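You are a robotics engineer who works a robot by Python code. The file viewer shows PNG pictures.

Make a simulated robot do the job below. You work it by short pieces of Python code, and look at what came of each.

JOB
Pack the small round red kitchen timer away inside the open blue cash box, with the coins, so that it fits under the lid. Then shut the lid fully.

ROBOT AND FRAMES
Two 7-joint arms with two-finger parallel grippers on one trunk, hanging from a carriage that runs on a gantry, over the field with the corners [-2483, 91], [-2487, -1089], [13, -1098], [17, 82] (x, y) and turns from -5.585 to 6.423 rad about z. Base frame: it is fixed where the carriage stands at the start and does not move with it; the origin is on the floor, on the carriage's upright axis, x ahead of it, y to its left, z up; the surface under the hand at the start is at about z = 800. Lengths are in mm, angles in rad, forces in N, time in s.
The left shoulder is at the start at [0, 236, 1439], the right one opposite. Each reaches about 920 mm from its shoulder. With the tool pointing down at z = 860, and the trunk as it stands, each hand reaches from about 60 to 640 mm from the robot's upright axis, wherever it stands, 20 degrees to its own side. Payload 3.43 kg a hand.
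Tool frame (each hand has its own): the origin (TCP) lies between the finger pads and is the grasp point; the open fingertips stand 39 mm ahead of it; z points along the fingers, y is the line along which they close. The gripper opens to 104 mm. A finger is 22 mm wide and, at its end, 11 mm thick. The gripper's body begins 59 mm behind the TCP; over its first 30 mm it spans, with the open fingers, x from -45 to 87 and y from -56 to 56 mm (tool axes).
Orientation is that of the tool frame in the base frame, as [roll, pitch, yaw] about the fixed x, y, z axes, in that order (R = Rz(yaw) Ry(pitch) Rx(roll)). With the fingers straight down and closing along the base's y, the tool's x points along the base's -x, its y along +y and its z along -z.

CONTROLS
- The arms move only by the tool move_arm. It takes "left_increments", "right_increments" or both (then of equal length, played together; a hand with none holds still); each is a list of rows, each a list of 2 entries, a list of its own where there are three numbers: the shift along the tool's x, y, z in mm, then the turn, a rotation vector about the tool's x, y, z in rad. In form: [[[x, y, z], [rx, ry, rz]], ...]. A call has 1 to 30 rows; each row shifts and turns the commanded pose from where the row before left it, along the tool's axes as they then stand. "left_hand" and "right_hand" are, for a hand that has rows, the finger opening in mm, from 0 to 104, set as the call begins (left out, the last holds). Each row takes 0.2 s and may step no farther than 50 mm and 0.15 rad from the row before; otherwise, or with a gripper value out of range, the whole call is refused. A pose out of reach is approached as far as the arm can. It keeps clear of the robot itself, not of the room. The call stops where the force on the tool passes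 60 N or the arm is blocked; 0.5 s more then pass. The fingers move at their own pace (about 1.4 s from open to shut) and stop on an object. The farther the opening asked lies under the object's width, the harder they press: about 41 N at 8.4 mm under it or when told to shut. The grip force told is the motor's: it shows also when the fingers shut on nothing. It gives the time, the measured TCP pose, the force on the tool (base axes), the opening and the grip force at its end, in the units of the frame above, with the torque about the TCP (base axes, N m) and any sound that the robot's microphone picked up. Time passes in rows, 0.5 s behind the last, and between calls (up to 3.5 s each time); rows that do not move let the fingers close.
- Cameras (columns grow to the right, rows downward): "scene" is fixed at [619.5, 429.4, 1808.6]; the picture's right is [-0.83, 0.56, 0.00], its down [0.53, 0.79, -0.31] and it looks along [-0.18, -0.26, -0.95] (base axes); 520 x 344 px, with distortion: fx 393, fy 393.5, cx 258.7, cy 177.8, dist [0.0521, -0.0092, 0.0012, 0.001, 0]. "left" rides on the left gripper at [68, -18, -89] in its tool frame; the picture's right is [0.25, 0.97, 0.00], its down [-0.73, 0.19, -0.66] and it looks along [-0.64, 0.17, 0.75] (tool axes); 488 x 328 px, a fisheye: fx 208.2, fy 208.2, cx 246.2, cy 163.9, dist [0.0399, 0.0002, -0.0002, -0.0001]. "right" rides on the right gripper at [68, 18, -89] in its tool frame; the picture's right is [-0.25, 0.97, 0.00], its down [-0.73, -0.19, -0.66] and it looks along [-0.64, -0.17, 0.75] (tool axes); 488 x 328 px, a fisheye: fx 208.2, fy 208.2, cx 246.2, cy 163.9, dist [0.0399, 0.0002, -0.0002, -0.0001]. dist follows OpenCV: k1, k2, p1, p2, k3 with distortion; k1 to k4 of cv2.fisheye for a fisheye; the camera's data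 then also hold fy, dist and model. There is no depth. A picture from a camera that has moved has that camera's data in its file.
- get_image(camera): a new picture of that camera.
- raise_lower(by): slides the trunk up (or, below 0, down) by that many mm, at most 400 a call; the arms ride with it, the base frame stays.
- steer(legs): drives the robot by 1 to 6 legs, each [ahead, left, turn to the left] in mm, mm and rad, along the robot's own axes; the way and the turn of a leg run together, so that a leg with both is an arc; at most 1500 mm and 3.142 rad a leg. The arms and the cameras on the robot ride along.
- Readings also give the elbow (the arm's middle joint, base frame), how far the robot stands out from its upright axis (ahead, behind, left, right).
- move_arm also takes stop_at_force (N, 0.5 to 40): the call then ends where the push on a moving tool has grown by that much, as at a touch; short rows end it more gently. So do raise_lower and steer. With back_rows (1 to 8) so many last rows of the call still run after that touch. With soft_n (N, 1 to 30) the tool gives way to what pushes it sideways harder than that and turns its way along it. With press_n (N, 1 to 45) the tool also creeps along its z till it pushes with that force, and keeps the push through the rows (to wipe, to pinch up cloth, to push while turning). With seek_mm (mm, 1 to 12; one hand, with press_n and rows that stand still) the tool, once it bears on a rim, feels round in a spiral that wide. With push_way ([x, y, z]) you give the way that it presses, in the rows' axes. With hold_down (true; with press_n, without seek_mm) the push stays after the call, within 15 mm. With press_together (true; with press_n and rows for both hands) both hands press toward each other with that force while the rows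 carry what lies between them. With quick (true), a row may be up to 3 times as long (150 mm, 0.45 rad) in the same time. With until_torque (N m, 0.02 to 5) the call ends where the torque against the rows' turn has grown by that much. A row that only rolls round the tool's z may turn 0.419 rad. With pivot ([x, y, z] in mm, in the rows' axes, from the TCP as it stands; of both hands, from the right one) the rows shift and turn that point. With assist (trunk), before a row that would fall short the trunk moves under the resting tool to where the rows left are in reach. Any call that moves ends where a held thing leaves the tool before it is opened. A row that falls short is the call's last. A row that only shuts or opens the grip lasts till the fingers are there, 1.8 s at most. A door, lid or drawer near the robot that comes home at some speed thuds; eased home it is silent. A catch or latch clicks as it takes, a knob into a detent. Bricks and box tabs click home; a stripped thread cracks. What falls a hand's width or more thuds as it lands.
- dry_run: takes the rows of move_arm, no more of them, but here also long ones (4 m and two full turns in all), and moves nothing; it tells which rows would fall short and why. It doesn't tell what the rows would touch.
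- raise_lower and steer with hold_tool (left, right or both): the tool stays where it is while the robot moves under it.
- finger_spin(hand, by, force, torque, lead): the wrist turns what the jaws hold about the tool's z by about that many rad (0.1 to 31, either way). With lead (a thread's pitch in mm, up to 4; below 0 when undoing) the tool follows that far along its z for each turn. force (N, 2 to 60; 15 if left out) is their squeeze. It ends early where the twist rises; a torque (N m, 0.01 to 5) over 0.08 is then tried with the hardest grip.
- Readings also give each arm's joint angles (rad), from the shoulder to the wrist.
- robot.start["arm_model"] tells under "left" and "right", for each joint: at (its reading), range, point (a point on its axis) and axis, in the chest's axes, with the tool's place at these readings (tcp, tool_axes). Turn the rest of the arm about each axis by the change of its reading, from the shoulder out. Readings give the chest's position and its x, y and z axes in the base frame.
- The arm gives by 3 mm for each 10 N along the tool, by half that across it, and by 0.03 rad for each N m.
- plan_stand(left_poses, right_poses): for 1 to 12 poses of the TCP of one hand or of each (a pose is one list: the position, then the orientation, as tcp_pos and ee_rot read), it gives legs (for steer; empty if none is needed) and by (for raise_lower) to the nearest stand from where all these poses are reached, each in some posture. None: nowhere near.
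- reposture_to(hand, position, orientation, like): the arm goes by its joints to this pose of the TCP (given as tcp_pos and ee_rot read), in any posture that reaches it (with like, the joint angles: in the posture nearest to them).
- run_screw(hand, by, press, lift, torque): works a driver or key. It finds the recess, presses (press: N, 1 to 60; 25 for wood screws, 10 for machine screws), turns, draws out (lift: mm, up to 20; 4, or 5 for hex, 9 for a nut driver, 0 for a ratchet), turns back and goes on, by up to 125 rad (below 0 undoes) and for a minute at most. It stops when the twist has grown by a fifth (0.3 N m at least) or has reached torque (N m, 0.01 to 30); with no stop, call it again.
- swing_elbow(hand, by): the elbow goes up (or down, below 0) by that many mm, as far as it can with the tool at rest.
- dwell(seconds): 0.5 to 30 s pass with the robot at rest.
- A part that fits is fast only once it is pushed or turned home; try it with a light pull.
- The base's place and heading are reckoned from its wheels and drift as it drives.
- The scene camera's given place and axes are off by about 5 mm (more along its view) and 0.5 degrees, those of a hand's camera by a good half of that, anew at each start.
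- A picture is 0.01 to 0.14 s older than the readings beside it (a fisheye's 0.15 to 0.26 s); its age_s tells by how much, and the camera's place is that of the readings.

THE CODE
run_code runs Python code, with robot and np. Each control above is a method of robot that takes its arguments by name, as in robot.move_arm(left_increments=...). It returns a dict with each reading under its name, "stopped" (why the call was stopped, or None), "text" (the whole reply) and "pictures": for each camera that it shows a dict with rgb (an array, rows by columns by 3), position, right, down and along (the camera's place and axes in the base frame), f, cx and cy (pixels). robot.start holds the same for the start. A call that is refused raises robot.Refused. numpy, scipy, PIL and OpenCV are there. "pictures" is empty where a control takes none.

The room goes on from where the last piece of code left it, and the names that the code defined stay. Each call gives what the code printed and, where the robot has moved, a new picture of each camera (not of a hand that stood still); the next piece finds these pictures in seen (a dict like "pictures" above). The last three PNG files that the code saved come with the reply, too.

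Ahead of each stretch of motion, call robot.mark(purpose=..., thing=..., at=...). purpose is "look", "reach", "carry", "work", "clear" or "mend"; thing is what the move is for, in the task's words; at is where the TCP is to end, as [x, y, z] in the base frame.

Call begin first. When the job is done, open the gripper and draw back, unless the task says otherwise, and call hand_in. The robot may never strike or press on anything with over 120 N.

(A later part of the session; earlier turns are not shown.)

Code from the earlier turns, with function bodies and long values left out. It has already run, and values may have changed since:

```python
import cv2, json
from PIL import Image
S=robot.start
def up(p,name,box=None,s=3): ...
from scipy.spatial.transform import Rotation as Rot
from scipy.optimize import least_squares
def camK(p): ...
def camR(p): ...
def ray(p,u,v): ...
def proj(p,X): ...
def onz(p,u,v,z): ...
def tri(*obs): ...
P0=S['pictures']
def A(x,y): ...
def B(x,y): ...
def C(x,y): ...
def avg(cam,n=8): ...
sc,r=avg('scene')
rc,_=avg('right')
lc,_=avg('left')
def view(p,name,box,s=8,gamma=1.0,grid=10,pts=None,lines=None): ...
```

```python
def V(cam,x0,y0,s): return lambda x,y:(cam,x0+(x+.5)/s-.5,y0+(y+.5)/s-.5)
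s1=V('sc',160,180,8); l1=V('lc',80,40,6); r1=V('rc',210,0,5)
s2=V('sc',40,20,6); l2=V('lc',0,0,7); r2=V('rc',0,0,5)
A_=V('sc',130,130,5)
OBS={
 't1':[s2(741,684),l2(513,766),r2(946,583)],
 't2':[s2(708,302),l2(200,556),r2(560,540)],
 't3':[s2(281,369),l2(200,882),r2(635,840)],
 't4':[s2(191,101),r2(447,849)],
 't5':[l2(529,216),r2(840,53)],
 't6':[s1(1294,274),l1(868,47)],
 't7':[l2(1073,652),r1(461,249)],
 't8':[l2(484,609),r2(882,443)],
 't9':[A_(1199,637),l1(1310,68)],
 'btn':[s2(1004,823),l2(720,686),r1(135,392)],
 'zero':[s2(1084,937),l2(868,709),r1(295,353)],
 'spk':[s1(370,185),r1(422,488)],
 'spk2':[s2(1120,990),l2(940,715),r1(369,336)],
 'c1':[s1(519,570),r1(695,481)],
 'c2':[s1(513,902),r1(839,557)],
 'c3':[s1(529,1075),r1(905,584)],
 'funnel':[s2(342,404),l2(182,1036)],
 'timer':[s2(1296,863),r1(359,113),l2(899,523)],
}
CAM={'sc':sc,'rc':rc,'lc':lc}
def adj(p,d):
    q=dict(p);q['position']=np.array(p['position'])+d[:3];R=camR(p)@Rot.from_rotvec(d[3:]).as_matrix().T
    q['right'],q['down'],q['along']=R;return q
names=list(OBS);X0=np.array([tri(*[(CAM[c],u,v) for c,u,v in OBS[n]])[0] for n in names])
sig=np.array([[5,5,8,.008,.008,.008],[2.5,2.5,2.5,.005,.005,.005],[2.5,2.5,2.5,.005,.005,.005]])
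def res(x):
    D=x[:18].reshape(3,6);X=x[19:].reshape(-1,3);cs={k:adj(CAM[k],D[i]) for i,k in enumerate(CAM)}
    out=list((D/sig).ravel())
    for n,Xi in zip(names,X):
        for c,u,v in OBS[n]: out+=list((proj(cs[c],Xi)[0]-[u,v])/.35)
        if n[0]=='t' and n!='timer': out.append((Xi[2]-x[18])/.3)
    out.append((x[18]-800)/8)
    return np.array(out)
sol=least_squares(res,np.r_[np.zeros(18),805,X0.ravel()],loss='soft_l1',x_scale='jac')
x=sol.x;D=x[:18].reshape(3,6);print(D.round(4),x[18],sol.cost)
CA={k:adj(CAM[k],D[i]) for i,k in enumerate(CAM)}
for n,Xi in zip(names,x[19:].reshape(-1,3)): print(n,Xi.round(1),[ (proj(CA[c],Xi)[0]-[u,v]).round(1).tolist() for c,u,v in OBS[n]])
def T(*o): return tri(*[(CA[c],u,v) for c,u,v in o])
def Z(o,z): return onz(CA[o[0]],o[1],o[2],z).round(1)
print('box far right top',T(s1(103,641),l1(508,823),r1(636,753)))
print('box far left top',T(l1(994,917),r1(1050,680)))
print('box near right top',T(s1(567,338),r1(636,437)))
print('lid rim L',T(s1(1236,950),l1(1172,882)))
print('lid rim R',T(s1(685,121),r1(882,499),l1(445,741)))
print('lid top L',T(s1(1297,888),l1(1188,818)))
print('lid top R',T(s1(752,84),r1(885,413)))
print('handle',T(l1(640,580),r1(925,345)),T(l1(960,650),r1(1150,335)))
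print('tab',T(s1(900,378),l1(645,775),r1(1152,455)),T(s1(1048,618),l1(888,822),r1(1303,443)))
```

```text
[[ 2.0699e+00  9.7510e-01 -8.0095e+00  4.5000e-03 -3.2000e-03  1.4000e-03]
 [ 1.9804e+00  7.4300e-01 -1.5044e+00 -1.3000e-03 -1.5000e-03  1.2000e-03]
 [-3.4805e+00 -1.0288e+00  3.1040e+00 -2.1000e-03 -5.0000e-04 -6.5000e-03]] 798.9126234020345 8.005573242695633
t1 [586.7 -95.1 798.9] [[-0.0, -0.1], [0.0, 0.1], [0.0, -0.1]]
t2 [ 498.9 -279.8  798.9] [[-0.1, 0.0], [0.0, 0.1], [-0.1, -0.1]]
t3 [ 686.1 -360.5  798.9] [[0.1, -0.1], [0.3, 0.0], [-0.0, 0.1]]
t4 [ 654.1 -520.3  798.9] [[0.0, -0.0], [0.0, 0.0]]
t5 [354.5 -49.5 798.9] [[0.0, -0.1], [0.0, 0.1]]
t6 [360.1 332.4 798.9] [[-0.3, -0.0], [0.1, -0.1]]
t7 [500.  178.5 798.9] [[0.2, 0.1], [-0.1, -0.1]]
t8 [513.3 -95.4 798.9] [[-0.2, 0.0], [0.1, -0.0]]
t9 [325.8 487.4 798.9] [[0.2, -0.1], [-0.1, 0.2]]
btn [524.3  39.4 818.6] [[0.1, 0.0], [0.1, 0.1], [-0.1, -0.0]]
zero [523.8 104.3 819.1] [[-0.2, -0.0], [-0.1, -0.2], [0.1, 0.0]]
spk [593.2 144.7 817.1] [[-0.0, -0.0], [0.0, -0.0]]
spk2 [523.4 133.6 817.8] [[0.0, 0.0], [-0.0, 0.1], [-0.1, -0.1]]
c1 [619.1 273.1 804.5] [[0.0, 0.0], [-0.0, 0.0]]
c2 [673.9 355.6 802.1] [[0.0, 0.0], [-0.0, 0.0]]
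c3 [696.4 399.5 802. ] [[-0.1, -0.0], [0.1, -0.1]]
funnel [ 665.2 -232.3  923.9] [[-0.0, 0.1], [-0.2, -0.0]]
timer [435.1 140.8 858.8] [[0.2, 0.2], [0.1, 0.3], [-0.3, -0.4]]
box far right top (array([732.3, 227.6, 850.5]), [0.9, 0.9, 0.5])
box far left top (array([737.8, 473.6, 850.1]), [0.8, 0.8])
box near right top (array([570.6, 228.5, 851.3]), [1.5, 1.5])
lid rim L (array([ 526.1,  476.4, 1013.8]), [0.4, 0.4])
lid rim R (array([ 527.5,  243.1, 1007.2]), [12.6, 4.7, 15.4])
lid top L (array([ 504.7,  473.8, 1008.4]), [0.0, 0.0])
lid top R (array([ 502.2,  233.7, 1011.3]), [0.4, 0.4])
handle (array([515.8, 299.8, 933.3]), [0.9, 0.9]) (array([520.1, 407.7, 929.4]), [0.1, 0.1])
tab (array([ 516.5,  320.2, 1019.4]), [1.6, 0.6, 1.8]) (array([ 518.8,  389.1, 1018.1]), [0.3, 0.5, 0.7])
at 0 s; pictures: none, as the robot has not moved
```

```python
coins=np.array([Z(s1(*xy),803) for xy in [(519,570),(370,640),(585,720),(390,781),(513,902),(726,868),(529,1075),(716,1060)]])
print(coins)
print('coin dia',Z(s1(485,1075),803)-Z(s1(574,1075),803))
print('floor corners',[Z(s1(*xy),801) for xy in [(165,660),(568,402),(982,1048),(620,1305)]])
print('rim',[Z(s1(*xy),851) for xy in [(103,641),(567,338),(1022,1062),(465,1305),(690,1305)]])
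print('hinge',[Z(s1(*xy),852) for xy in [(626,425),(706,540),(886,828),(964,950)]])
print('table far edge',[Z(o,799) for o in [r2(268,982),r2(600,910),r2(1150,800),r1(590,707),l2(600,1040),s2(100,280),s2(555,1040),s1(5,500)]])
# paint boundary on wall
def onx(o,xx):
    oo,d=ray(CA[o[0]],o[1],o[2]);return (oo+d*(xx-oo[0])/d[0]).round(1)
for xx in (735,745,755,765):
    print(xx,[onx(o,xx).tolist() for o in [s2(60,270),s2(520,1075),r2(100,1082),r2(1290,918),r1(965,772),r1(1380,686),l1(400,893),l1(800,957)]])
def chain(side,q,chest):
    m=S['arm_model'][side];R=np.eye(3);t=np.zeros(3);pts=[];axs=[]
    for i in range(7):
        p=R@np.array(m['point'][i])+t;a=R@np.array(m['axis'][i]);a/=np.linalg.norm(a)
        Ri=Rot.from_rotvec(a*(q[i]-m['at'][i])).as_matrix()
        R=Ri@R;t=Ri@(t-p)+p;pts.append(p+chest);axs.append(a)
    pts.append(R@np.array(m['tcp'])+t+chest)
    return np.array(pts),R@np.array(m['tool_axes']).T,np.array(axs)
ch=np.array(S['chest position'])
pl=chain('left',S['left_joint angles'],ch)[0];pr=chain('right',S['right_joint angles'],ch)[0]
view(CA['sc']|{'rgb':sc['rgb']},'a.png',(150,0,520,260),4,0.7,20,pts=np.vstack([pl[3:],pr[4:],lc['position'],rc['position']]),lines=[pl[3:],pr[4:]])
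# top view
def ortho(p,z,x0,x1,y0,y1,s=3):
    xs=np.arange(x1,x0,-1/s);ys=np.arange(y1,y0,-1/s)
    G=np.stack(np.meshgrid(xs,ys,indexing='ij'),-1);G=np.dstack([G,np.full(G.shape[:2],z)])
    uv=proj(p,G.reshape(-1,3)).reshape(len(xs),len(ys),2).astype(np.float32)
    im=cv2.remap(p['rgb'],uv[...,0],uv[...,1],cv2.INTER_CUBIC)
    im=((im/255.)**.65*255).astype(np.uint8)
    for xx in range(int(x0//20+1)*20,int(x1),20): cv2.putText(im,str(xx),(0,int((x1-xx)*s)+4),0,.45,(255,255,0),1);cv2.line(im,(30,int((x1-xx)*s)),(40,int((x1-xx)*s)),(255,255,0),1)
    for yy in range(int(y0//20+1)*20,int(y1),20): cv2.putText(im,str(yy),(int((y1-yy)*s)-12,12),0,.45,(255,255,0),1);cv2.line(im,(int((y1-yy)*s),15),(int((y1-yy)*s),25),(255,255,0),1)
    return im
Image.fromarray(ortho(CA['sc'],802,380,780,60,510,3)).save('b.png')
```

```text
[[619.1 272.8 803. ]
 [669.1 264.9 803. ]
 [626.8 322.9 803. ]
 [686.1 304.5 803. ]
 [673.9 355.6 803. ]
 [614.9 383.7 803. ]
 [696.1 399.7 803. ]
 [647.7 427.5 803. ]]
coin dia [ 22.  -14.9   0. ]
floor corners [array([725. , 233.9, 801. ]), array([577.7, 236.5, 801. ]), array([579.8, 469.2, 801. ]), array([707.8, 467.3, 801. ])]
rim [array([732.2, 228.7, 851. ]), array([569.5, 229.5, 851. ]), array([574.6, 476.6, 851. ]), array([739. , 441.3, 851. ]), array([687.5, 476.3, 851. ])]
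hinge [array([569.1, 262.2, 852. ]), array([568.1, 304.5, 852. ]), array([570.5, 402.8, 852. ]), array([571. , 442.9, 852. ])]
table far edge [array([ 729.7, -899.1,  799. ]), array([ 732.6, -430. ,  799. ]), array([737.1, -42. , 799. ]), array([739.9, 219.9, 799. ]), array([734.7, -83. , 799. ]), array([ 736. , -451.6,  799. ]), array([739. ,   8.1, 799. ]), array([741.9, 162.2, 799. ])]
735 [[735.0, -366.3, 911.5], [735.0, 86.7, 974.7], [735.0, -1238.9, 894.4], [735.0, 30.3, 904.6], [735.0, 379.6, 905.3], [735.0, 697.2, 916.3], [735.0, 189.2, 905.5], [735.0, 379.8, 897.4]]
745 [[745.0, -436.5, 833.1], [745.0, 56.4, 901.9], [745.0, -1279.1, 884.4], [745.0, 28.5, 895.0], [745.0, 388.4, 895.6], [745.0, 715.6, 907.0], [745.0, 185.5, 897.7], [745.0, 380.2, 889.4]]
755 [[755.0, -506.7, 754.7], [755.0, 26.2, 829.1], [755.0, -1319.4, 874.5], [755.0, 26.7, 885.3], [755.0, 397.2, 886.0], [755.0, 734.0, 897.8], [755.0, 181.8, 889.9], [755.0, 380.7, 881.4]]
765 [[765.0, -577.0, 676.3], [765.0, -4.1, 756.3], [765.0, -1359.6, 864.5], [765.0, 24.9, 875.7], [765.0, 405.9, 876.4], [765.0, 752.4, 888.5], [765.0, 178.1, 882.1], [765.0, 381.1, 873.4]]
at 0 s; pictures: a.png, b.png
```

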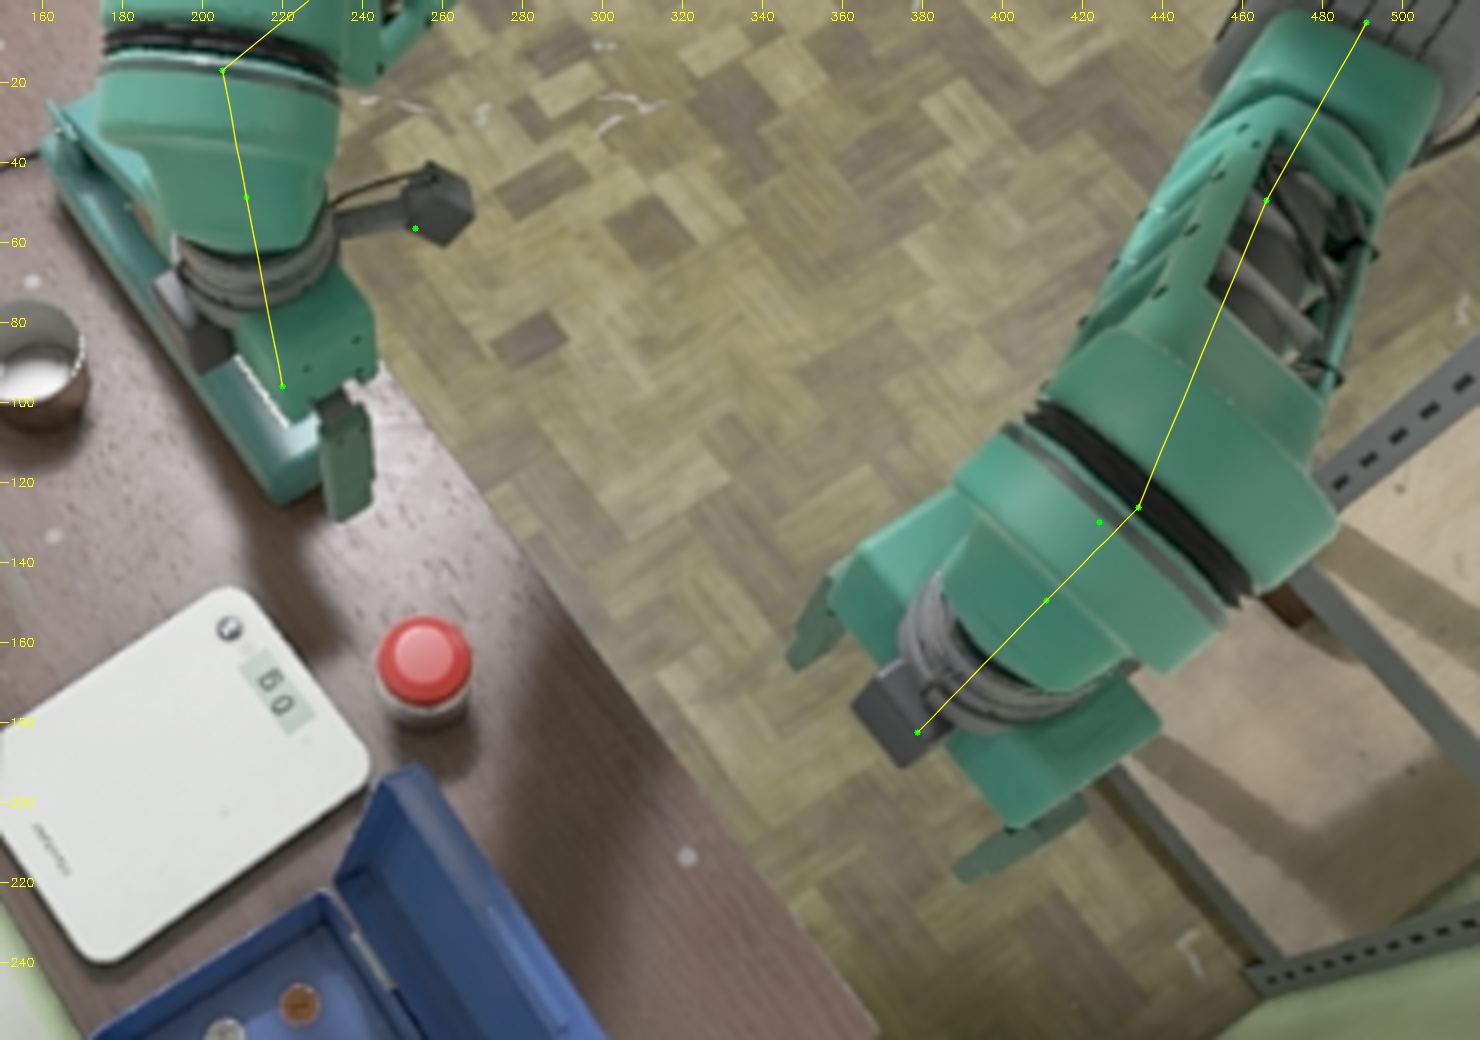

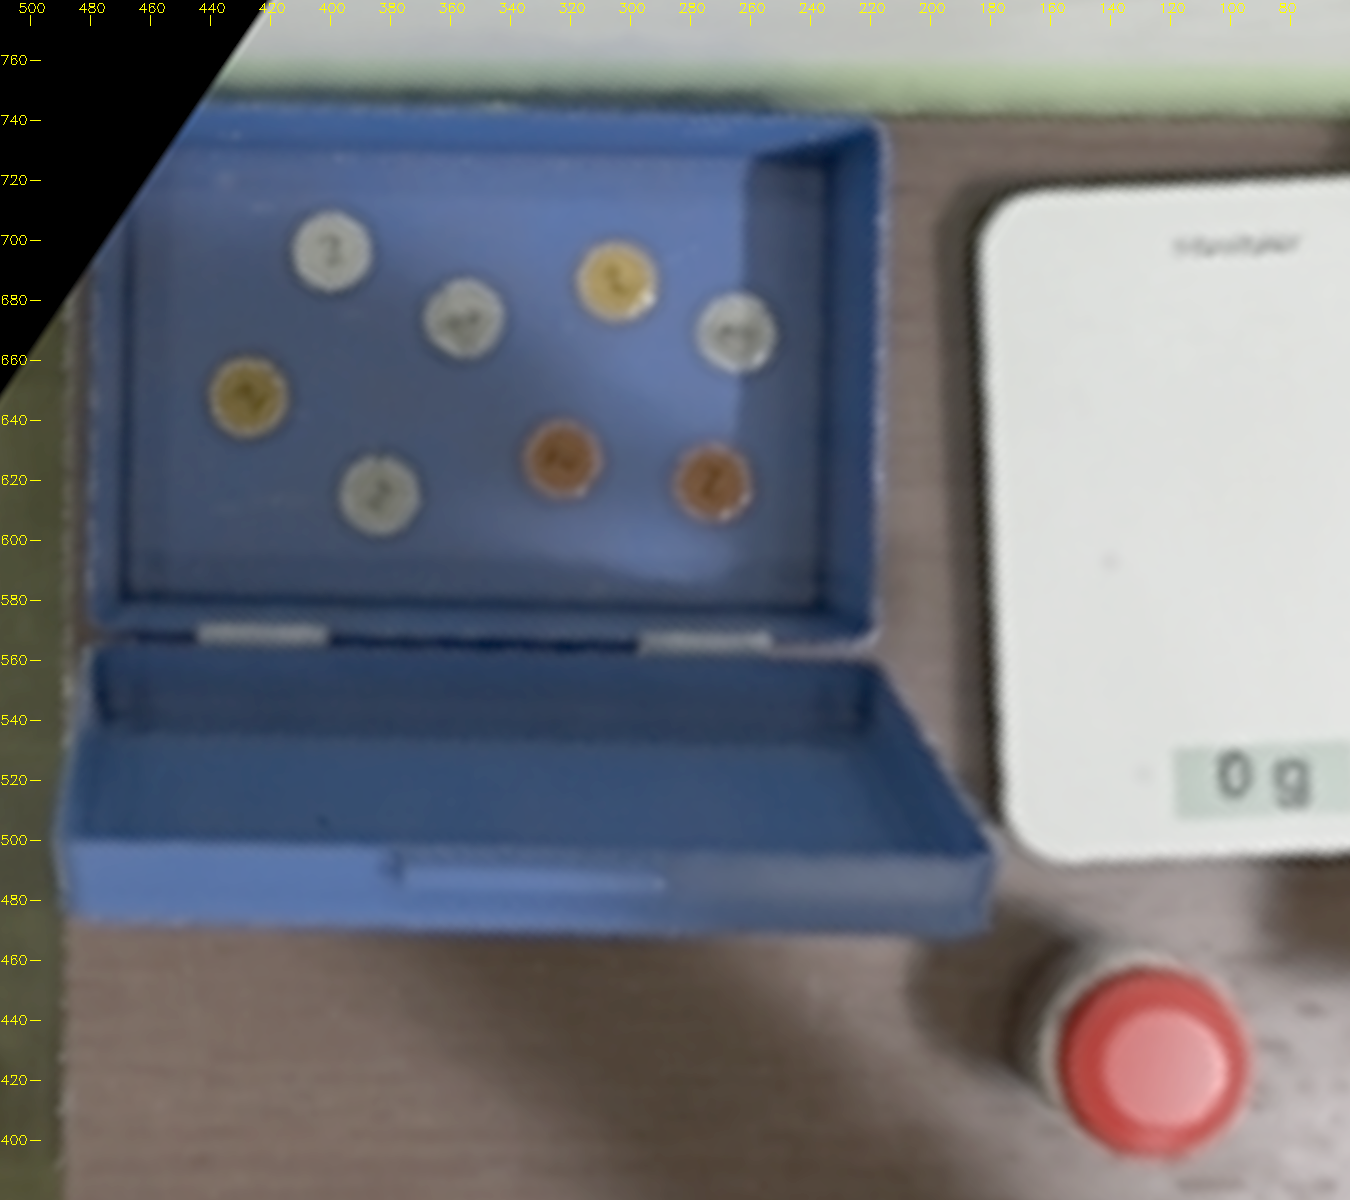

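```python
view(lc,'a.png',(170,115,260,175),14,0.6,5)
view(rc,'b.png',(380,50,460,100),16,0.6,5)
def rpy(R): return Rot.from_matrix(R).as_euler('xyz')
def Rtool(pitch_deg,yaw_deg=0):
    # pitch: how far the fingers point below the level (90 = straight down), closing along base y
    R0=np.diag([-1.,1,-1])
    return Rot.from_euler('z',yaw_deg,degrees=True).as_matrix()@Rot.from_euler('y',-(90-pitch_deg),degrees=True).as_matrix()@R0
def pose(p,R): return list(map(float,p))+list(map(float,rpy(R)))
RZ=lambda a:Rot.from_euler('z',a).as_matrix()
RY=lambda a:Rot.from_euler('y',a).as_matrix()
H=np.array([570,353,852.]);byaw=np.radians(-1.2)
def lidpt(a,u,n,y=0):
    a=np.radians(a);return H+RZ(byaw)@np.array([u*np.cos(a)-n*np.sin(a),y,u*np.sin(a)+n*np.cos(a)])
def lidpose(a,phi,sgn,u=86,n=38,ahead=33):
    R=Rtool(90-a+phi,np.degrees(byaw))@RZ(sgn*np.pi/2);return lidpt(a,u,n)-R[:,2]*ahead,R
for sgn in (1,-1):
    ps=[pose([435,141,849],Rtool(90)),pose([662,328,853],Rtool(90)),pose([662,328,950],Rtool(90))]+[pose(*lidpose(a,0,sgn)) for a in (107,80,50,25,0)]
    print(robot.plan_stand(left_poses=ps)['text'])
print('dark block',[Z(('sc',364,177),z) for z in (1250,1270,1290)],[Z(('sc',375,191),z) for z in (1250,1270,1290)])
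print('sealer top',T(r2(470,330),l2(100,620)), Z(r2(500,440),950))
```

```text
legs: [[16.5, 1.2, 0.0], [0.0, 0.0, -0.524]]
by: -200.0
legs: [[16.5, 1.2, 0.0], [0.0, 0.0, -0.524]]
by: -200.0
dark block [array([ 392.6,  367.5, 1250. ]), array([ 400.9,  369.8, 1270. ]), array([ 409.2,  372.1, 1290. ])] [array([ 392.9,  393. , 1250. ]), array([ 401.2,  394.4, 1270. ]), array([ 409.5,  395.7, 1290. ])]
sealer top (array([ 409. ,  -69.4, 1010.6]), [19.3, 19.3]) [ 427.6 -149.   950. ]
at 0 s; pictures: scene, a.png, b.png
```

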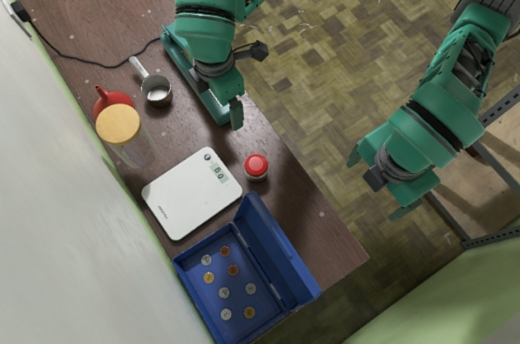

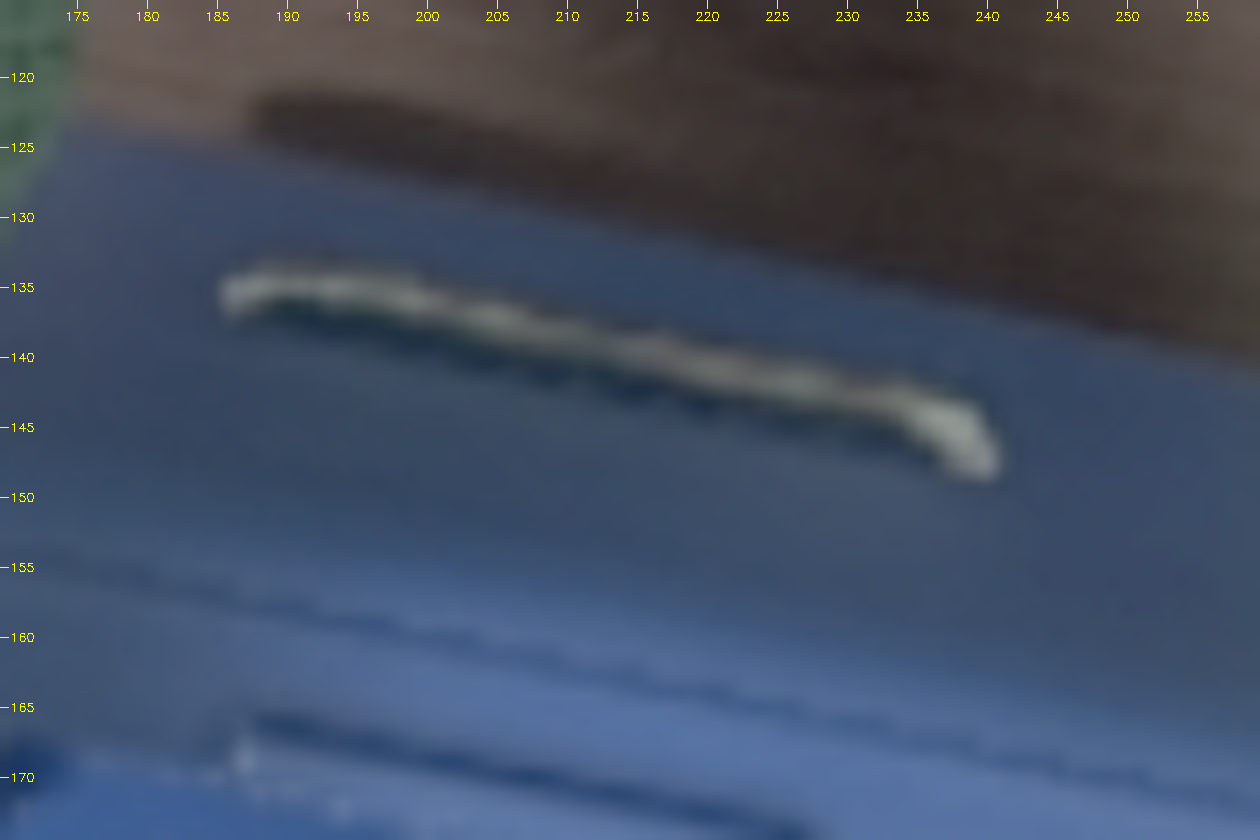

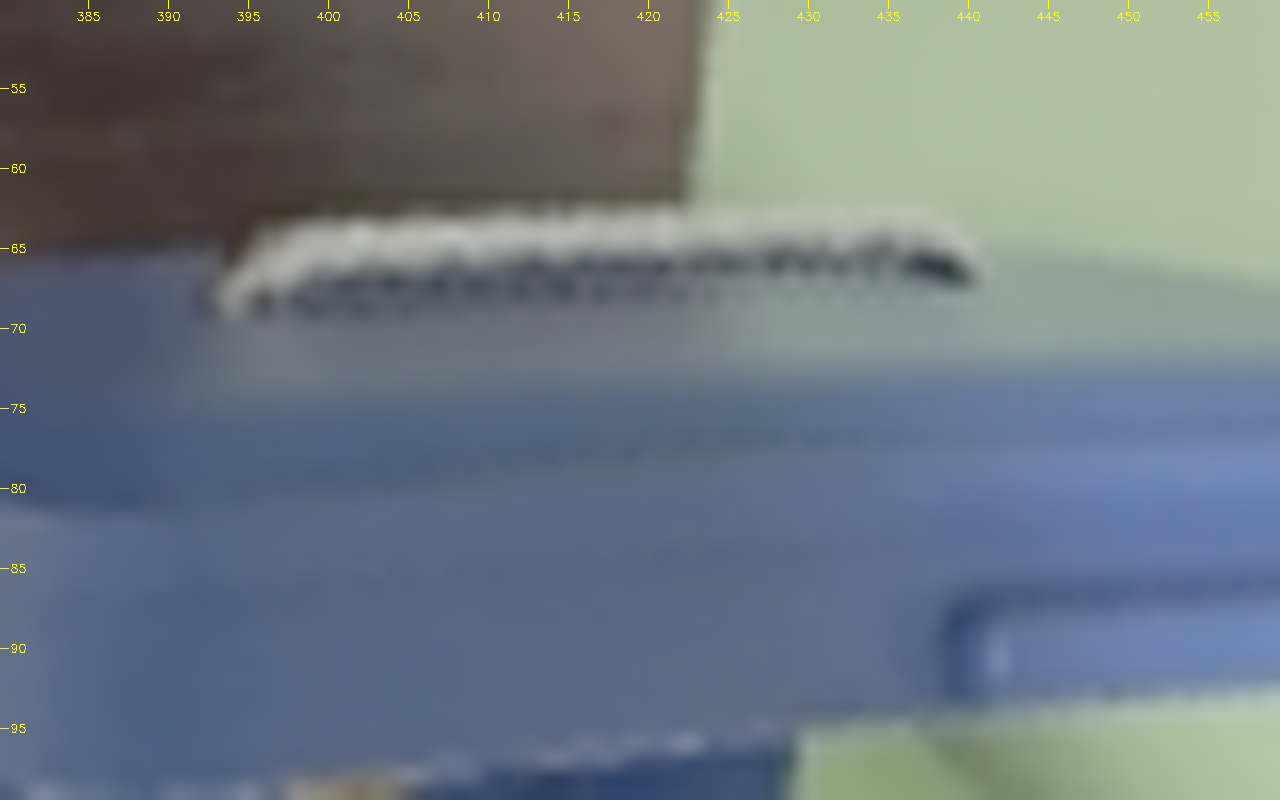

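```python
M=S['arm_model']['left'];RNG=np.array(M['range'])
def fk(q,chest,hd,side='left'):
    p,R,a=chain(side,q,np.zeros(3));Z_=RZ(hd);return p@Z_.T+chest,Z_@R,a@Z_.T
def ik(p,R,q0,chest,hd,it=60):
    q=np.array(q0,float)
    for _ in range(it):
        P,Rc,Aa=fk(q,chest,hd)
        e=np.r_[(p-P[-1])/300,Rot.from_matrix(R@Rc.T).as_rotvec()]
        if np.linalg.norm(e)<1e-4:break
        J=np.vstack([np.cross(Aa,P[-1]-P[:7]).T/300,Aa.T])
        act=np.ones(7,bool)
        for k in range(4):
            Jm=J*act;dq=Jm.T@np.linalg.solve(Jm@Jm.T+1e-3*np.eye(6),e)
            bad=((q+dq>RNG[:,1])&(dq>0))|((q+dq<RNG[:,0])&(dq<0))
            bad&=(np.minimum(abs(q-RNG[:,0]),abs(q-RNG[:,1]))<1e-3)
            if not bad.any():break
            act&=~bad
        q=np.clip(q+dq*min(1,.3/np.abs(dq).max()),RNG[:,0],RNG[:,1])
    return q,np.linalg.norm(e[:3])*300,np.linalg.norm(e[3:])
def follow(way,q,chest,hd,n=8,pr=True):
    P,R,_=fk(q,chest,hd);p=P[-1]
    for p1,R1 in way:
        p1=np.array(p1,float);rv=Rot.from_matrix(R.T@R1).as_rotvec();worst=0
        for t in np.linspace(0,1,n+1)[1:]:
            q,ep,er=ik(p+(p1-p)*t,R@Rot.from_rotvec(rv*t).as_matrix(),q,chest,hd);worst=max(worst,ep+300*er)
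        p,R=p1,R1;P,_,_=fk(q,chest,hd)
        if pr:print(p1.round(),'err',round(worst,1),'q',q.round(2),'elbow',P[3].round(),'wrist',P[5].round())
    return q
q0=np.array(S['left_joint angles']);ch0=np.array([0,0,1438.5])
for hd in (-0.55,):
  for sgn in (1,-1):
    print(hd,sgn)
    way=[([435,141,930],Rtool(90,-15)),([435,141,849],Rtool(90,-15)),([445,141,940],Rtool(90,-15)),([650,150,945],Rtool(90)),([662,328,945],Rtool(90)),([662,328,853],Rtool(90)),([662,328,945],Rtool(90)),([600,328,1090],Rtool(70)),([430,340,1060],Rtool(30)@RZ(sgn*1))]+[lidpose(a,0,sgn) for a in (107,90,75,60,45,30,15,0)]
    follow(way,q0,ch0,hd)
```

```text
-0.55 1
[435. 141. 930.] err 0.0 q [ 0.36 -0.62  0.59  1.7   2.45  2.06  2.38] elbow [  63.  213. 1144.] wrist [ 435.  141. 1145.]
[435. 141. 849.] err 0.0 q [ 0.36 -0.52  0.45  1.55  2.58  1.79  2.51] elbow [  70.  211. 1134.] wrist [ 435.  141. 1064.]
[445. 141. 940.] err 0.0 q [ 0.37 -0.59  0.6   1.69  2.42  2.1   2.35] elbow [  73.  210. 1143.] wrist [ 445.  141. 1154.]
[650. 150. 945.] err 0.0 q [0.45 0.16 0.46 1.03 2.47 2.02 2.57] elbow [ 273.  187. 1169.] wrist [ 650.  150. 1160.]
[662. 328. 945.] err 0.0 q [0.78 0.27 0.43 0.91 2.5  1.96 2.27] elbow [ 294.  241. 1183.] wrist [ 662.  328. 1160.]
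[662. 328. 853.] err 0.0 q [0.78 0.43 0.21 0.72 2.66 1.62 2.43] elbow [ 311.  245. 1184.] wrist [ 662.  328. 1068.]
[662. 328. 945.] err 0.0 q [0.78 0.27 0.43 0.91 2.5  1.96 2.27] elbow [ 294.  241. 1183.] wrist [ 662.  328. 1160.]
[ 600.  328. 1090.] err 0.0 q [ 0.85 -0.24  0.73  1.55  2.53  2.1   2.15] elbow [ 190.  222. 1156.] wrist [ 527.  328. 1292.]
[ 430.  340. 1060.] err 131.2 q [ 0.77 -0.8  -0.18  2.57  2.86  0.66  1.95] elbow [-100.  152. 1204.] wrist [ 268.  233. 1174.]
[477. 355. 913.] err 127.5 q [ 1.37 -0.05 -0.45  1.39  2.73 -1.49  2.66] elbow [  88.  163. 1117.] wrist [272. 359. 851.]
[499. 354. 938.] err 0.0 q [ 1.32 -0.22 -0.42  1.78  2.23 -1.03  2.85] elbow [  51.  130. 1129.] wrist [285. 359. 938.]
[524. 354. 953.] err 42.4 q [ 1.18 -0.23 -0.45  1.95  1.87 -0.7   3.  ] elbow [  34.  135. 1132.] wrist [313. 341. 981.]
[552. 353. 962.] err 127.2 q [ 1.06 -0.2  -0.45  1.92  1.72 -0.48  3.  ] elbow [  36.  152. 1129.] wrist [339. 322. 979.]
[581. 353. 963.] err 216.4 q [ 1.   -0.11 -0.45  1.8   1.62 -0.38  3.  ] elbow [  58.  169. 1121.] wrist [366. 320. 961.]
[609. 352. 956.] err 304.7 q [ 0.98  0.04 -0.45  1.59  1.54 -0.33  3.  ] elbow [ 102.  191. 1114.] wrist [405. 330. 934.]
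[635. 352. 943.] err 360.0 q [ 0.96  1.13 -0.45  0.03  1.45 -0.33  3.  ] elbow [ 377.  310. 1266.] wrist [575. 396. 955.]
[656. 351. 923.] err 360.2 q [ 0.91  1.1  -0.45  0.03  1.39 -0.21  3.  ] elbow [ 376.  297. 1258.] wrist [570. 370. 941.]
-0.55 -1
[435. 141. 930.] err 0.0 q [ 0.36 -0.62  0.59  1.7   2.45  2.06  2.38] elbow [  63.  213. 1144.] wrist [ 435.  141. 1145.]
[435. 141. 849.] err 0.0 q [ 0.36 -0.52  0.45  1.55  2.58  1.79  2.51] elbow [  70.  211. 1134.] wrist [ 435.  141. 1064.]
[445. 141. 940.] err 0.0 q [ 0.37 -0.59  0.6   1.69  2.42  2.1   2.35] elbow [  73.  210. 1143.] wrist [ 445.  141. 1154.]
[650. 150. 945.] err 0.0 q [0.45 0.16 0.46 1.03 2.47 2.02 2.57] elbow [ 273.  187. 1169.] wrist [ 650.  150. 1160.]
[662. 328. 945.] err 0.0 q [0.78 0.27 0.43 0.91 2.5  1.96 2.27] elbow [ 294.  241. 1183.] wrist [ 662.  328. 1160.]
[662. 328. 853.] err 0.0 q [0.78 0.43 0.21 0.72 2.66 1.62 2.43] elbow [ 311.  245. 1184.] wrist [ 662.  328. 1068.]
[662. 328. 945.] err 0.0 q [0.78 0.27 0.43 0.91 2.5  1.96 2.27] elbow [ 294.  241. 1183.] wrist [ 662.  328. 1160.]
[ 600.  328. 1090.] err 0.0 q [ 0.85 -0.24  0.73  1.55  2.53  2.1   2.15] elbow [ 190.  222. 1156.] wrist [ 527.  328. 1292.]
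[ 430.  340. 1060.] err 180.1 q [ 1.14 -0.41 -0.07  2.57  2.86  1.81  3.  ] elbow [  35.  141. 1130.] wrist [ 322.  335. 1282.]
code8:19: RuntimeWarning: divide by zero encountered in scalar divide
  q=np.clip(q+dq*min(1,.3/np.abs(dq).max()),RNG[:,0],RNG[:,1])
[477. 355. 913.] err 577.2 q [ 1.39  0.03 -0.45  2.5   2.86  2.26  3.  ] elbow [ 105.  181. 1114.] wrist [ 337.  439. 1265.]
[499. 354. 938.] err 563.0 q [ 1.36  0.06 -0.45  2.45  2.86  2.23  3.  ] elbow [ 111.  188. 1113.] wrist [ 353.  442. 1257.]
[524. 354. 953.] err 454.8 q [ 1.32  0.1  -0.45  2.38  2.86  2.2   3.  ] elbow [ 120.  198. 1113.] wrist [ 374.  446. 1245.]
[552. 353. 962.] err 368.0 q [ 1.29  0.16 -0.45  2.27  2.86  2.17  3.  ] elbow [ 135.  211. 1113.] wrist [ 402.  453. 1229.]
[581. 353. 963.] err 295.9 q [ 1.24  0.24 -0.45  2.13  2.86  2.14  3.  ] elbow [ 155.  227. 1116.] wrist [ 437.  462. 1208.]
[609. 352. 956.] err 245.7 q [ 1.2   0.34 -0.45  1.95  2.86  2.11  3.  ] elbow [ 182.  246. 1121.] wrist [ 478.  473. 1183.]
[635. 352. 943.] err 233.6 q [ 0.96  0.55 -0.45  1.83  2.15  2.67  3.  ] elbow [ 250.  257. 1144.] wrist [ 585.  403. 1242.]
[656. 351. 923.] err 208.7 q [ 0.86  0.67 -0.45  1.61  1.88  2.83  3.  ] elbow [ 287.  254. 1162.] wrist [ 643.  369. 1220.]
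at 0 s; pictures: none, as the robot has not moved
```

```python
import warnings;warnings.filterwarnings('ignore')
rng=np.random.default_rng(0)
def sols(p,R,chest,hd,N=40):
    out=[]
    for i in range(N):
        qi=rng.uniform(RNG[:,0],RNG[:,1]);qi[0]=0.8;
        q,ep,er=ik(np.array(p,float),R,qi,chest,hd,80)
        if ep<1 and er<.01: out.append(q)
    return out
hd=-0.55
for sgn in (1,-1):
  for a in (107,80,55,30,0):
    ss=sols(*lidpose(a,0,sgn),ch0,hd,24)
    for br in (1,-1):
        g=np.array([q for q in ss if np.sign(q[5])==br and q[0]>0])
        if len(g):
            fp=np.degrees(g[:,1]+g[:,2]+g[:,3]);o=np.argsort(fp)
            print(sgn,a,br,len(g),g[o[0]].round(2),g[o[-1]].round(2))
```

```text
1 107 1 5 [ 1.37 -0.54  0.72  0.59 -1.29  1.59 -1.48] [ 1.37 -0.18 -0.2   1.27 -1.28  1.48 -1.34]
1 107 -1 4 [ 1.37 -0.56  1.04  0.15  2.86 -1.71  2.56] [ 1.37 -0.07 -0.4   1.37  2.73 -1.48  2.66]
1 80 1 6 [ 1.27 -0.97  1.08  1.   -1.54  0.88 -0.74] [ 1.27 -0.33 -0.25  1.86 -1.73  0.85 -0.46]
1 80 -1 3 [ 1.27 -1.03  1.24  0.85  2.11 -0.9   2.81] [ 1.27 -0.78  0.65  1.33  1.95 -0.86  3.  ]
1 55 1 7 [ 1.09 -1.03  1.36  0.99 -2.48  0.72  0.3 ] [ 1.09 -0.26 -0.15  1.99 -2.75  0.95  0.5 ]
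1 55 -1 7 [ 1.09 -1.12  1.58  0.8   1.09 -0.67 -2.58] [ 1.09 -0.19 -0.29  2.06  0.89 -0.95 -2.14]
1 30 -1 6 [ 0.94 -0.72  1.62  0.48  0.54 -1.07 -1.79] [ 0.94  0.21 -0.45  1.99  0.64 -1.5  -1.56]
1 0 1 5 [0.82 0.19 1.03 0.13 2.66 1.61 0.8 ] [ 0.82  0.58 -0.26  1.28  2.5   1.96  0.63]
1 0 -1 9 [ 0.82  0.21  1.07  0.03  0.46 -1.56 -1.41] [ 0.82  0.58 -0.25  1.28  0.64 -1.96 -1.23]
-1 107 1 6 [ 1.37 -0.41  0.3   0.96 -1.28  1.51  1.76] [ 1.37 -0.16 -0.23  1.29 -1.28  1.48  1.8 ]
-1 107 -1 5 [ 1.37 -0.56  1.04  0.15  2.86 -1.71 -0.59] [ 1.37 -0.14 -0.28  1.31  2.72 -1.48 -0.48]
-1 80 1 6 [ 1.27 -1.13  1.66  0.38 -1.38  0.96  2.12] [ 1.27 -0.3  -0.32  1.9  -1.73  0.85  2.68]
-1 80 -1 5 [ 1.27 -0.88  0.86  1.18  2.   -0.86 -0.2 ] [ 1.27 -0.33 -0.26  1.87  1.86 -0.85 -0.02]
-1 55 1 4 [ 1.09 -1.12  1.56  0.82 -2.4   0.67 -2.91] [ 1.09 -0.27 -0.13  1.99 -2.75  0.95 -2.64]
-1 55 -1 11 [ 1.09 -1.15  1.66  0.72  1.13 -0.65  0.51] [ 1.09 -0.25 -0.18  2.01  0.89 -0.95  1.01]
-1 30 -1 7 [ 0.93 -0.71  1.6   0.51  0.54 -1.09  1.36] [ 0.93 -0.01 -0.01  1.77  0.64 -1.5   1.59]
-1 0 1 2 [ 0.82  0.2   1.06  0.06  2.68  1.58 -2.33] [ 0.82  0.45  0.02  1.13  2.51  1.95 -2.5 ]
-1 0 -1 8 [ 0.82  0.21  1.07  0.03  0.46 -1.56  1.74] [ 0.82  0.45  0.    1.14  0.64 -1.95  1.91]
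at 0 s; pictures: none, as the robot has not moved
```

```python
robot.mark(purpose="reach",thing="red kitchen timer",at=[435,141,849])
r=robot.steer(legs=[[0,0,-0.55]])
print(r['text'])
```

```text
time_s: 2.0
left_tcp_pos: [493.5, 145.0, 1174.7]
left_ee_rot: [3.14, 0.0, 2.597]
left_contact_force: [0.2, -0.1, 0.2]
left_moment: [0.01, 0.02, -0.01]
left_gripper_width: 104.2
left_finger_force: 0.1
left_joint angles: [0.391, -0.813, 1.628, 1.244, 1.847, 2.861, 1.456]
left_elbow: [149.6, 199.8, 1244.0]
right_tcp_pos: [440.2, -181.0, 1134.8]
right_ee_rot: [3.141, 0.0, 2.597]
right_contact_force: [-0.1, 0.4, -0.5]
right_moment: [-0.03, 0.01, -0.04]
right_gripper_width: 104.0
right_finger_force: 0.1
right_joint angles: [-0.581, 0.459, 0.325, 1.274, 1.857, 2.848, 2.438]
right_elbow: [88.3, -191.9, 1205.0]
trunk travel left (down, up): [-532.0, 108.0]
robot x, y, heading: [0.8, -4.3, -0.546]
stands out: [533.0, 197.0, 446.0, 334.0]
chest position: [-0.7, 0.1, 1438.5]
chest axes: [[0.8556, -0.5176, 0.0], [0.5176, 0.8556, 0.0001], [0.0, -0.0001, 1.0]]
at 2 s; pictures: scene, right, left
```

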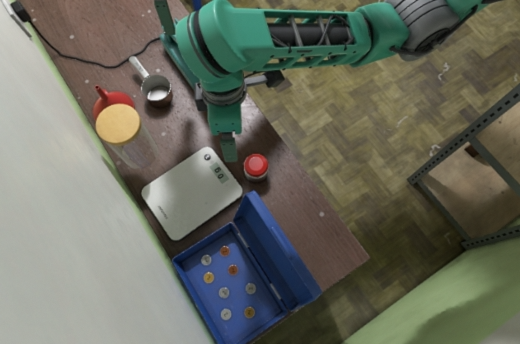

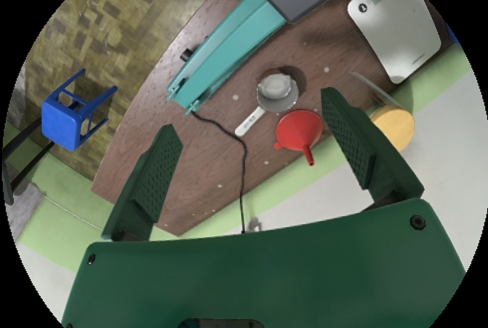

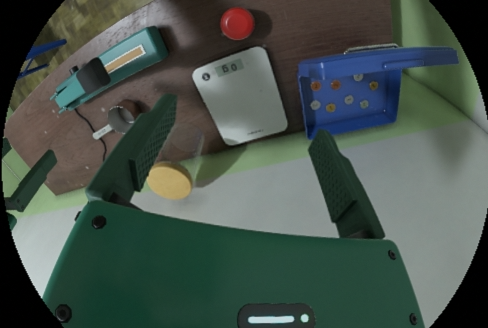

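```python
cur=r
lc2,_=avg('left');sc2,_=avg('scene')
# carry the left camera's mount correction along in the tool frame
Rt0=Rot.from_euler('xyz',S['left_ee_rot']).as_matrix()
dL=np.r_[Rt0.T@D[2,:3],Rt0.T@D[2,3:]]
def fixL(p,st):
    Rt=Rot.from_euler('xyz',st['left_ee_rot']).as_matrix()
    return adj(p,np.r_[Rt@dL[:3],Rt@dL[3:]])
L2=fixL(lc2,cur)
KP=dict(zip(names,x[19:].reshape(-1,3)))
view(L2,'a.png',(90,0,300,160),6,0.65,10,pts=np.array(list(KP.values())))
view(L2,'b.png',(285,25,470,150),7,0.6,10,pts=coins)
view(sc2,'c.png',(160,0,400,180),5,0.7,20)
```

```text
at 2 s; pictures: a.png, b.png, c.png
```

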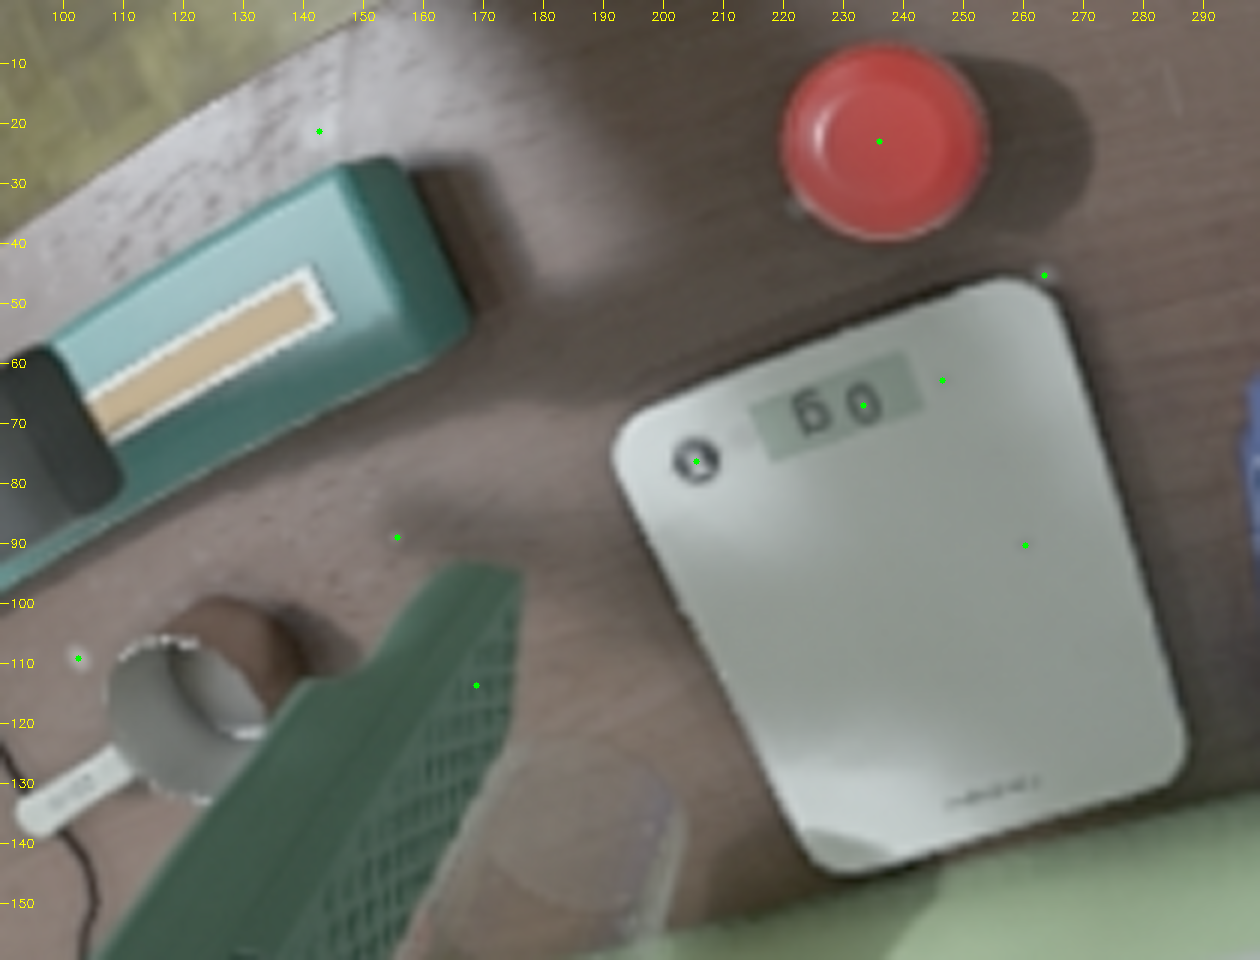

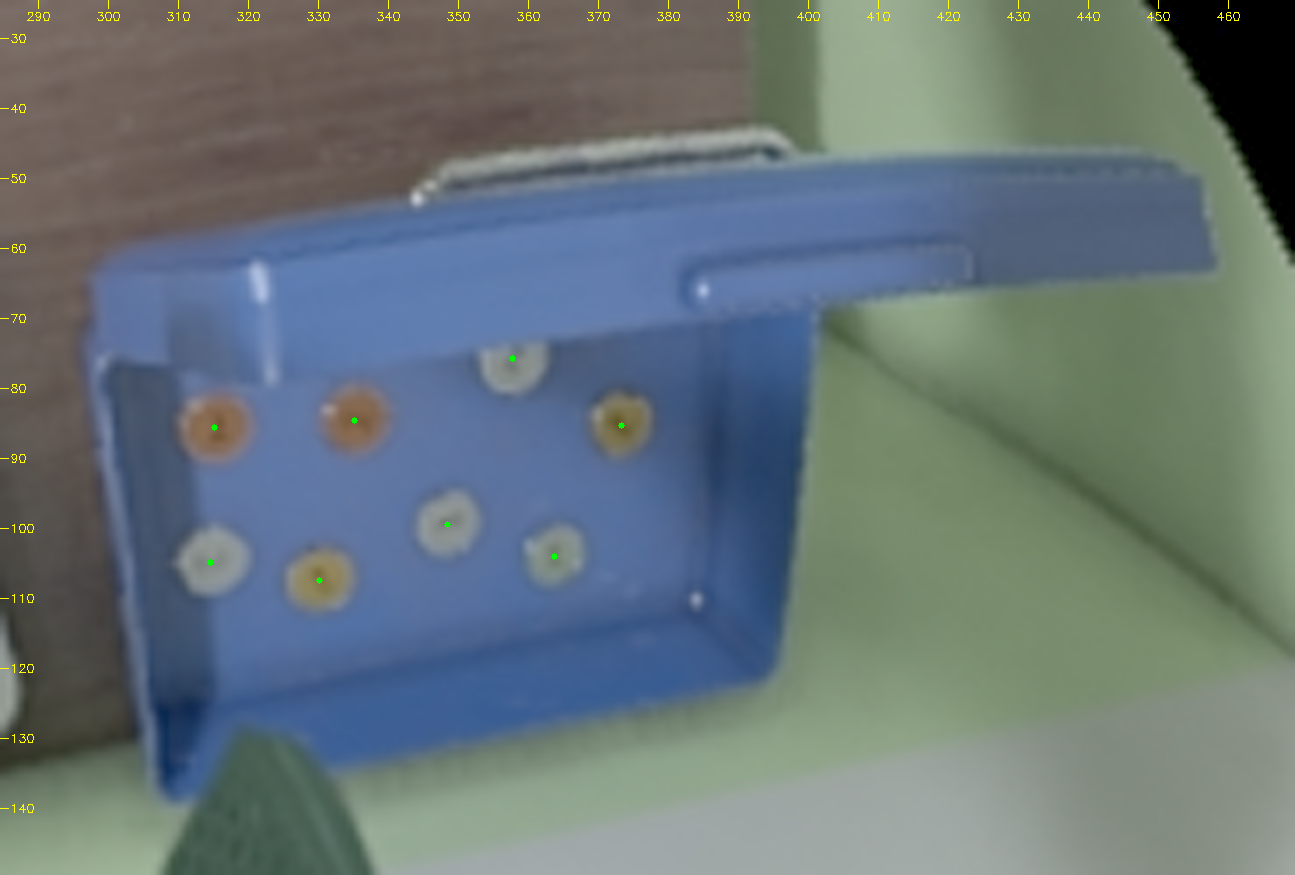

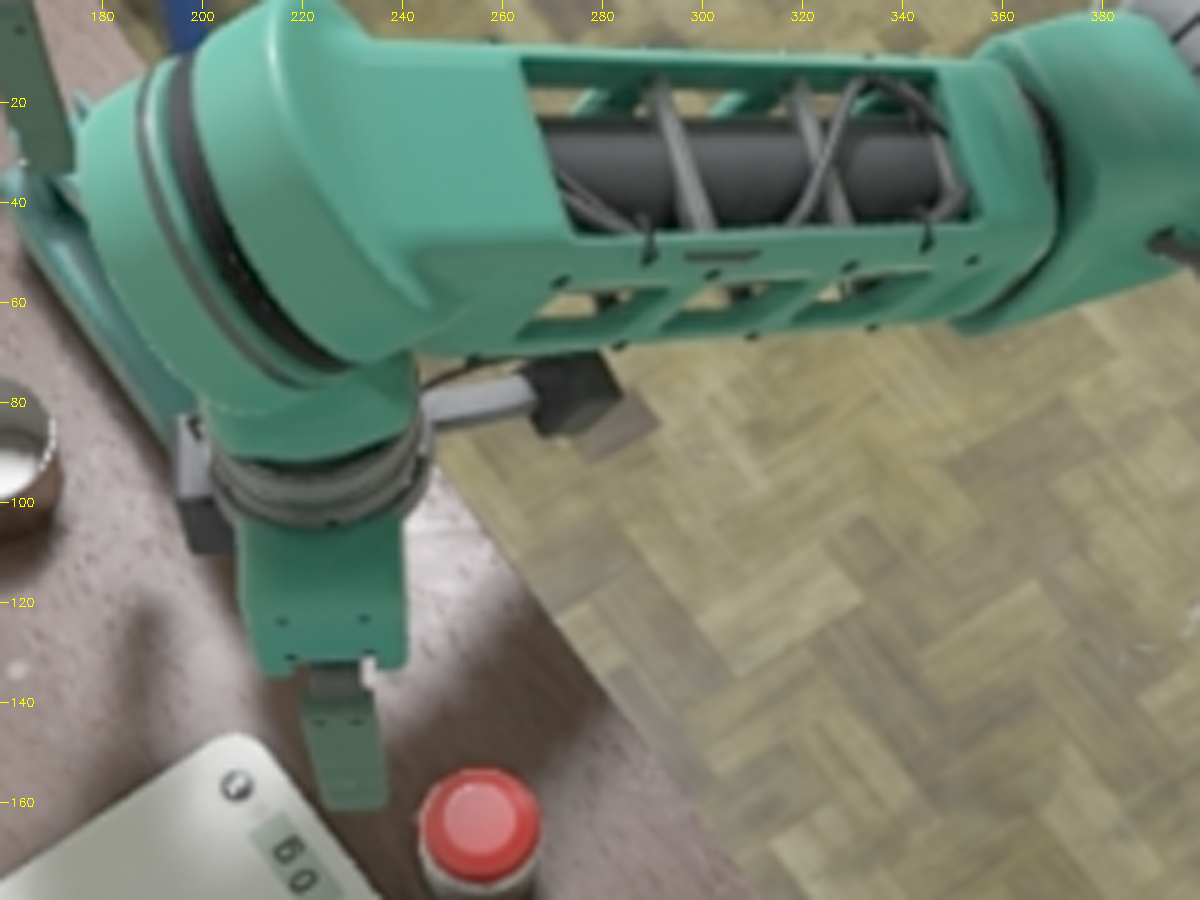

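```python
from scipy.interpolate import CubicSpline, PchipInterpolator
from scipy.spatial.transform import RotationSpline
def now(st): return np.array(st['left_tcp_pos'],float),Rot.from_euler('xyz',st['left_ee_rot']).as_matrix()
def torows(p,R,poses):
    rows=[]
    for p1,R1 in poses:
        rows.append([(R.T@(np.array(p1)-p)).round(3).tolist(),Rot.from_matrix(R.T@R1).as_rotvec().round(5).tolist()]);p,R=np.array(p1,float),R1
    return rows
def path(p,R,way,step=35,rstep=.11,ease=True,n=None):
    Ps=np.array([p]+[w[0] for w in way],float);Rs=Rot.from_matrix([R]+[w[1] for w in way])
    d=np.maximum(np.linalg.norm(np.diff(Ps,axis=0),axis=1)/step,(Rs[:-1].inv()*Rs[1:]).magnitude()/rstep)
    s=np.r_[0,np.cumsum(d)];fp=PchipInterpolator(s,Ps);fr=RotationSpline(s,Rs)
    n=n or int(np.ceil(s[-1]))+(2 if ease else 0)
    w=np.ones(n)
    if ease and n>=4: w[0]=.45;w[-1]=.3;w[1]=.85;w[-2]=.7
    t=np.cumsum(w)/w.sum()*s[-1]
    return [(fp(u),fr(u).as_matrix()) for u in t]
def show(r):
    for k in ('stopped','time_s','left_tcp_pos','left_ee_rot','left_contact_force','left_moment','left_gripper_width','left_finger_force','left_joint angles','left_elbow','chest position','right_tcp_pos'): print(k,r.get(k))
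    ex=[l for l in r['text'].split('\n') if l.split(':')[0] not in S]
    print(ex)
Rg=Rtool(90,-31)
p,R=now(cur)
ps=path(p,R,[([440,141,1010],Rg),([435,141,925],Rg)])
rows=torows(p,R,ps)
d=robot.dry_run(left_increments=rows);print(d['text'])
cur=robot.move_arm(left_increments=rows,left_hand=90);cmd=ps[-1];show(cur)
```

```text
every row is in reach
stopped None
time_s 4.5
left_tcp_pos [436.1, 141.6, 924.5]
left_ee_rot [3.14, 0.0, 2.597]
left_contact_force [-0.2, -0.1, -0.1]
left_moment [-0.02, 0.01, -0.02]
left_gripper_width 90.1
left_finger_force 0.0
left_joint angles [0.353, -0.677, 0.71, 1.602, 2.478, 2.004, 2.126]
left_elbow [67.5, 212.4, 1150.4]
chest position [-0.4, -0.6, 1437.5]
right_tcp_pos [440.1, -181.2, 1134.8]
["left joints allow a turn about the tool's z of: [5.236, -0.873]"]
at 5 s; pictures: scene, left
```

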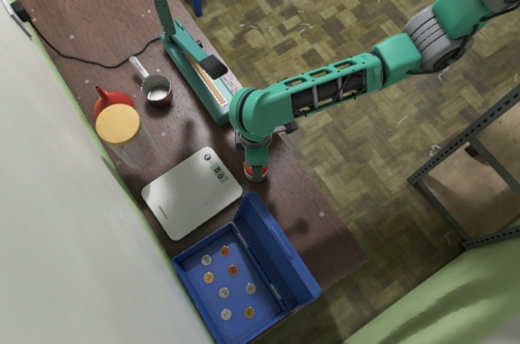

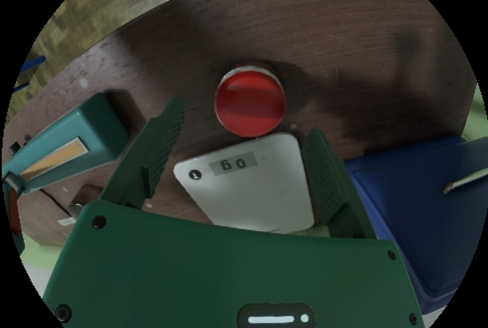

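```python
lc3,_=avg('left');L3=fixL(lc3,cur)
def circ(c,rad,z): t=np.linspace(0,2*np.pi,25);return np.c_[c[0]+rad*np.cos(t),c[1]+rad*np.sin(t),np.full(25,z)]
c=(435.5,141.3)
view(L3,'a.png',(190,40,320,190),8,0.55,10,pts=np.array(list(KP.values())),lines=[circ(c,30,799),circ(c,30,830),circ(c,20,859)])
view(L3,'b.png',(330,110,488,320),6,0.5,10)
view(L3,'c.png',(190,40,320,190),8,0.55,10)
```

```text
at 5 s; pictures: a.png, b.png, c.png
```

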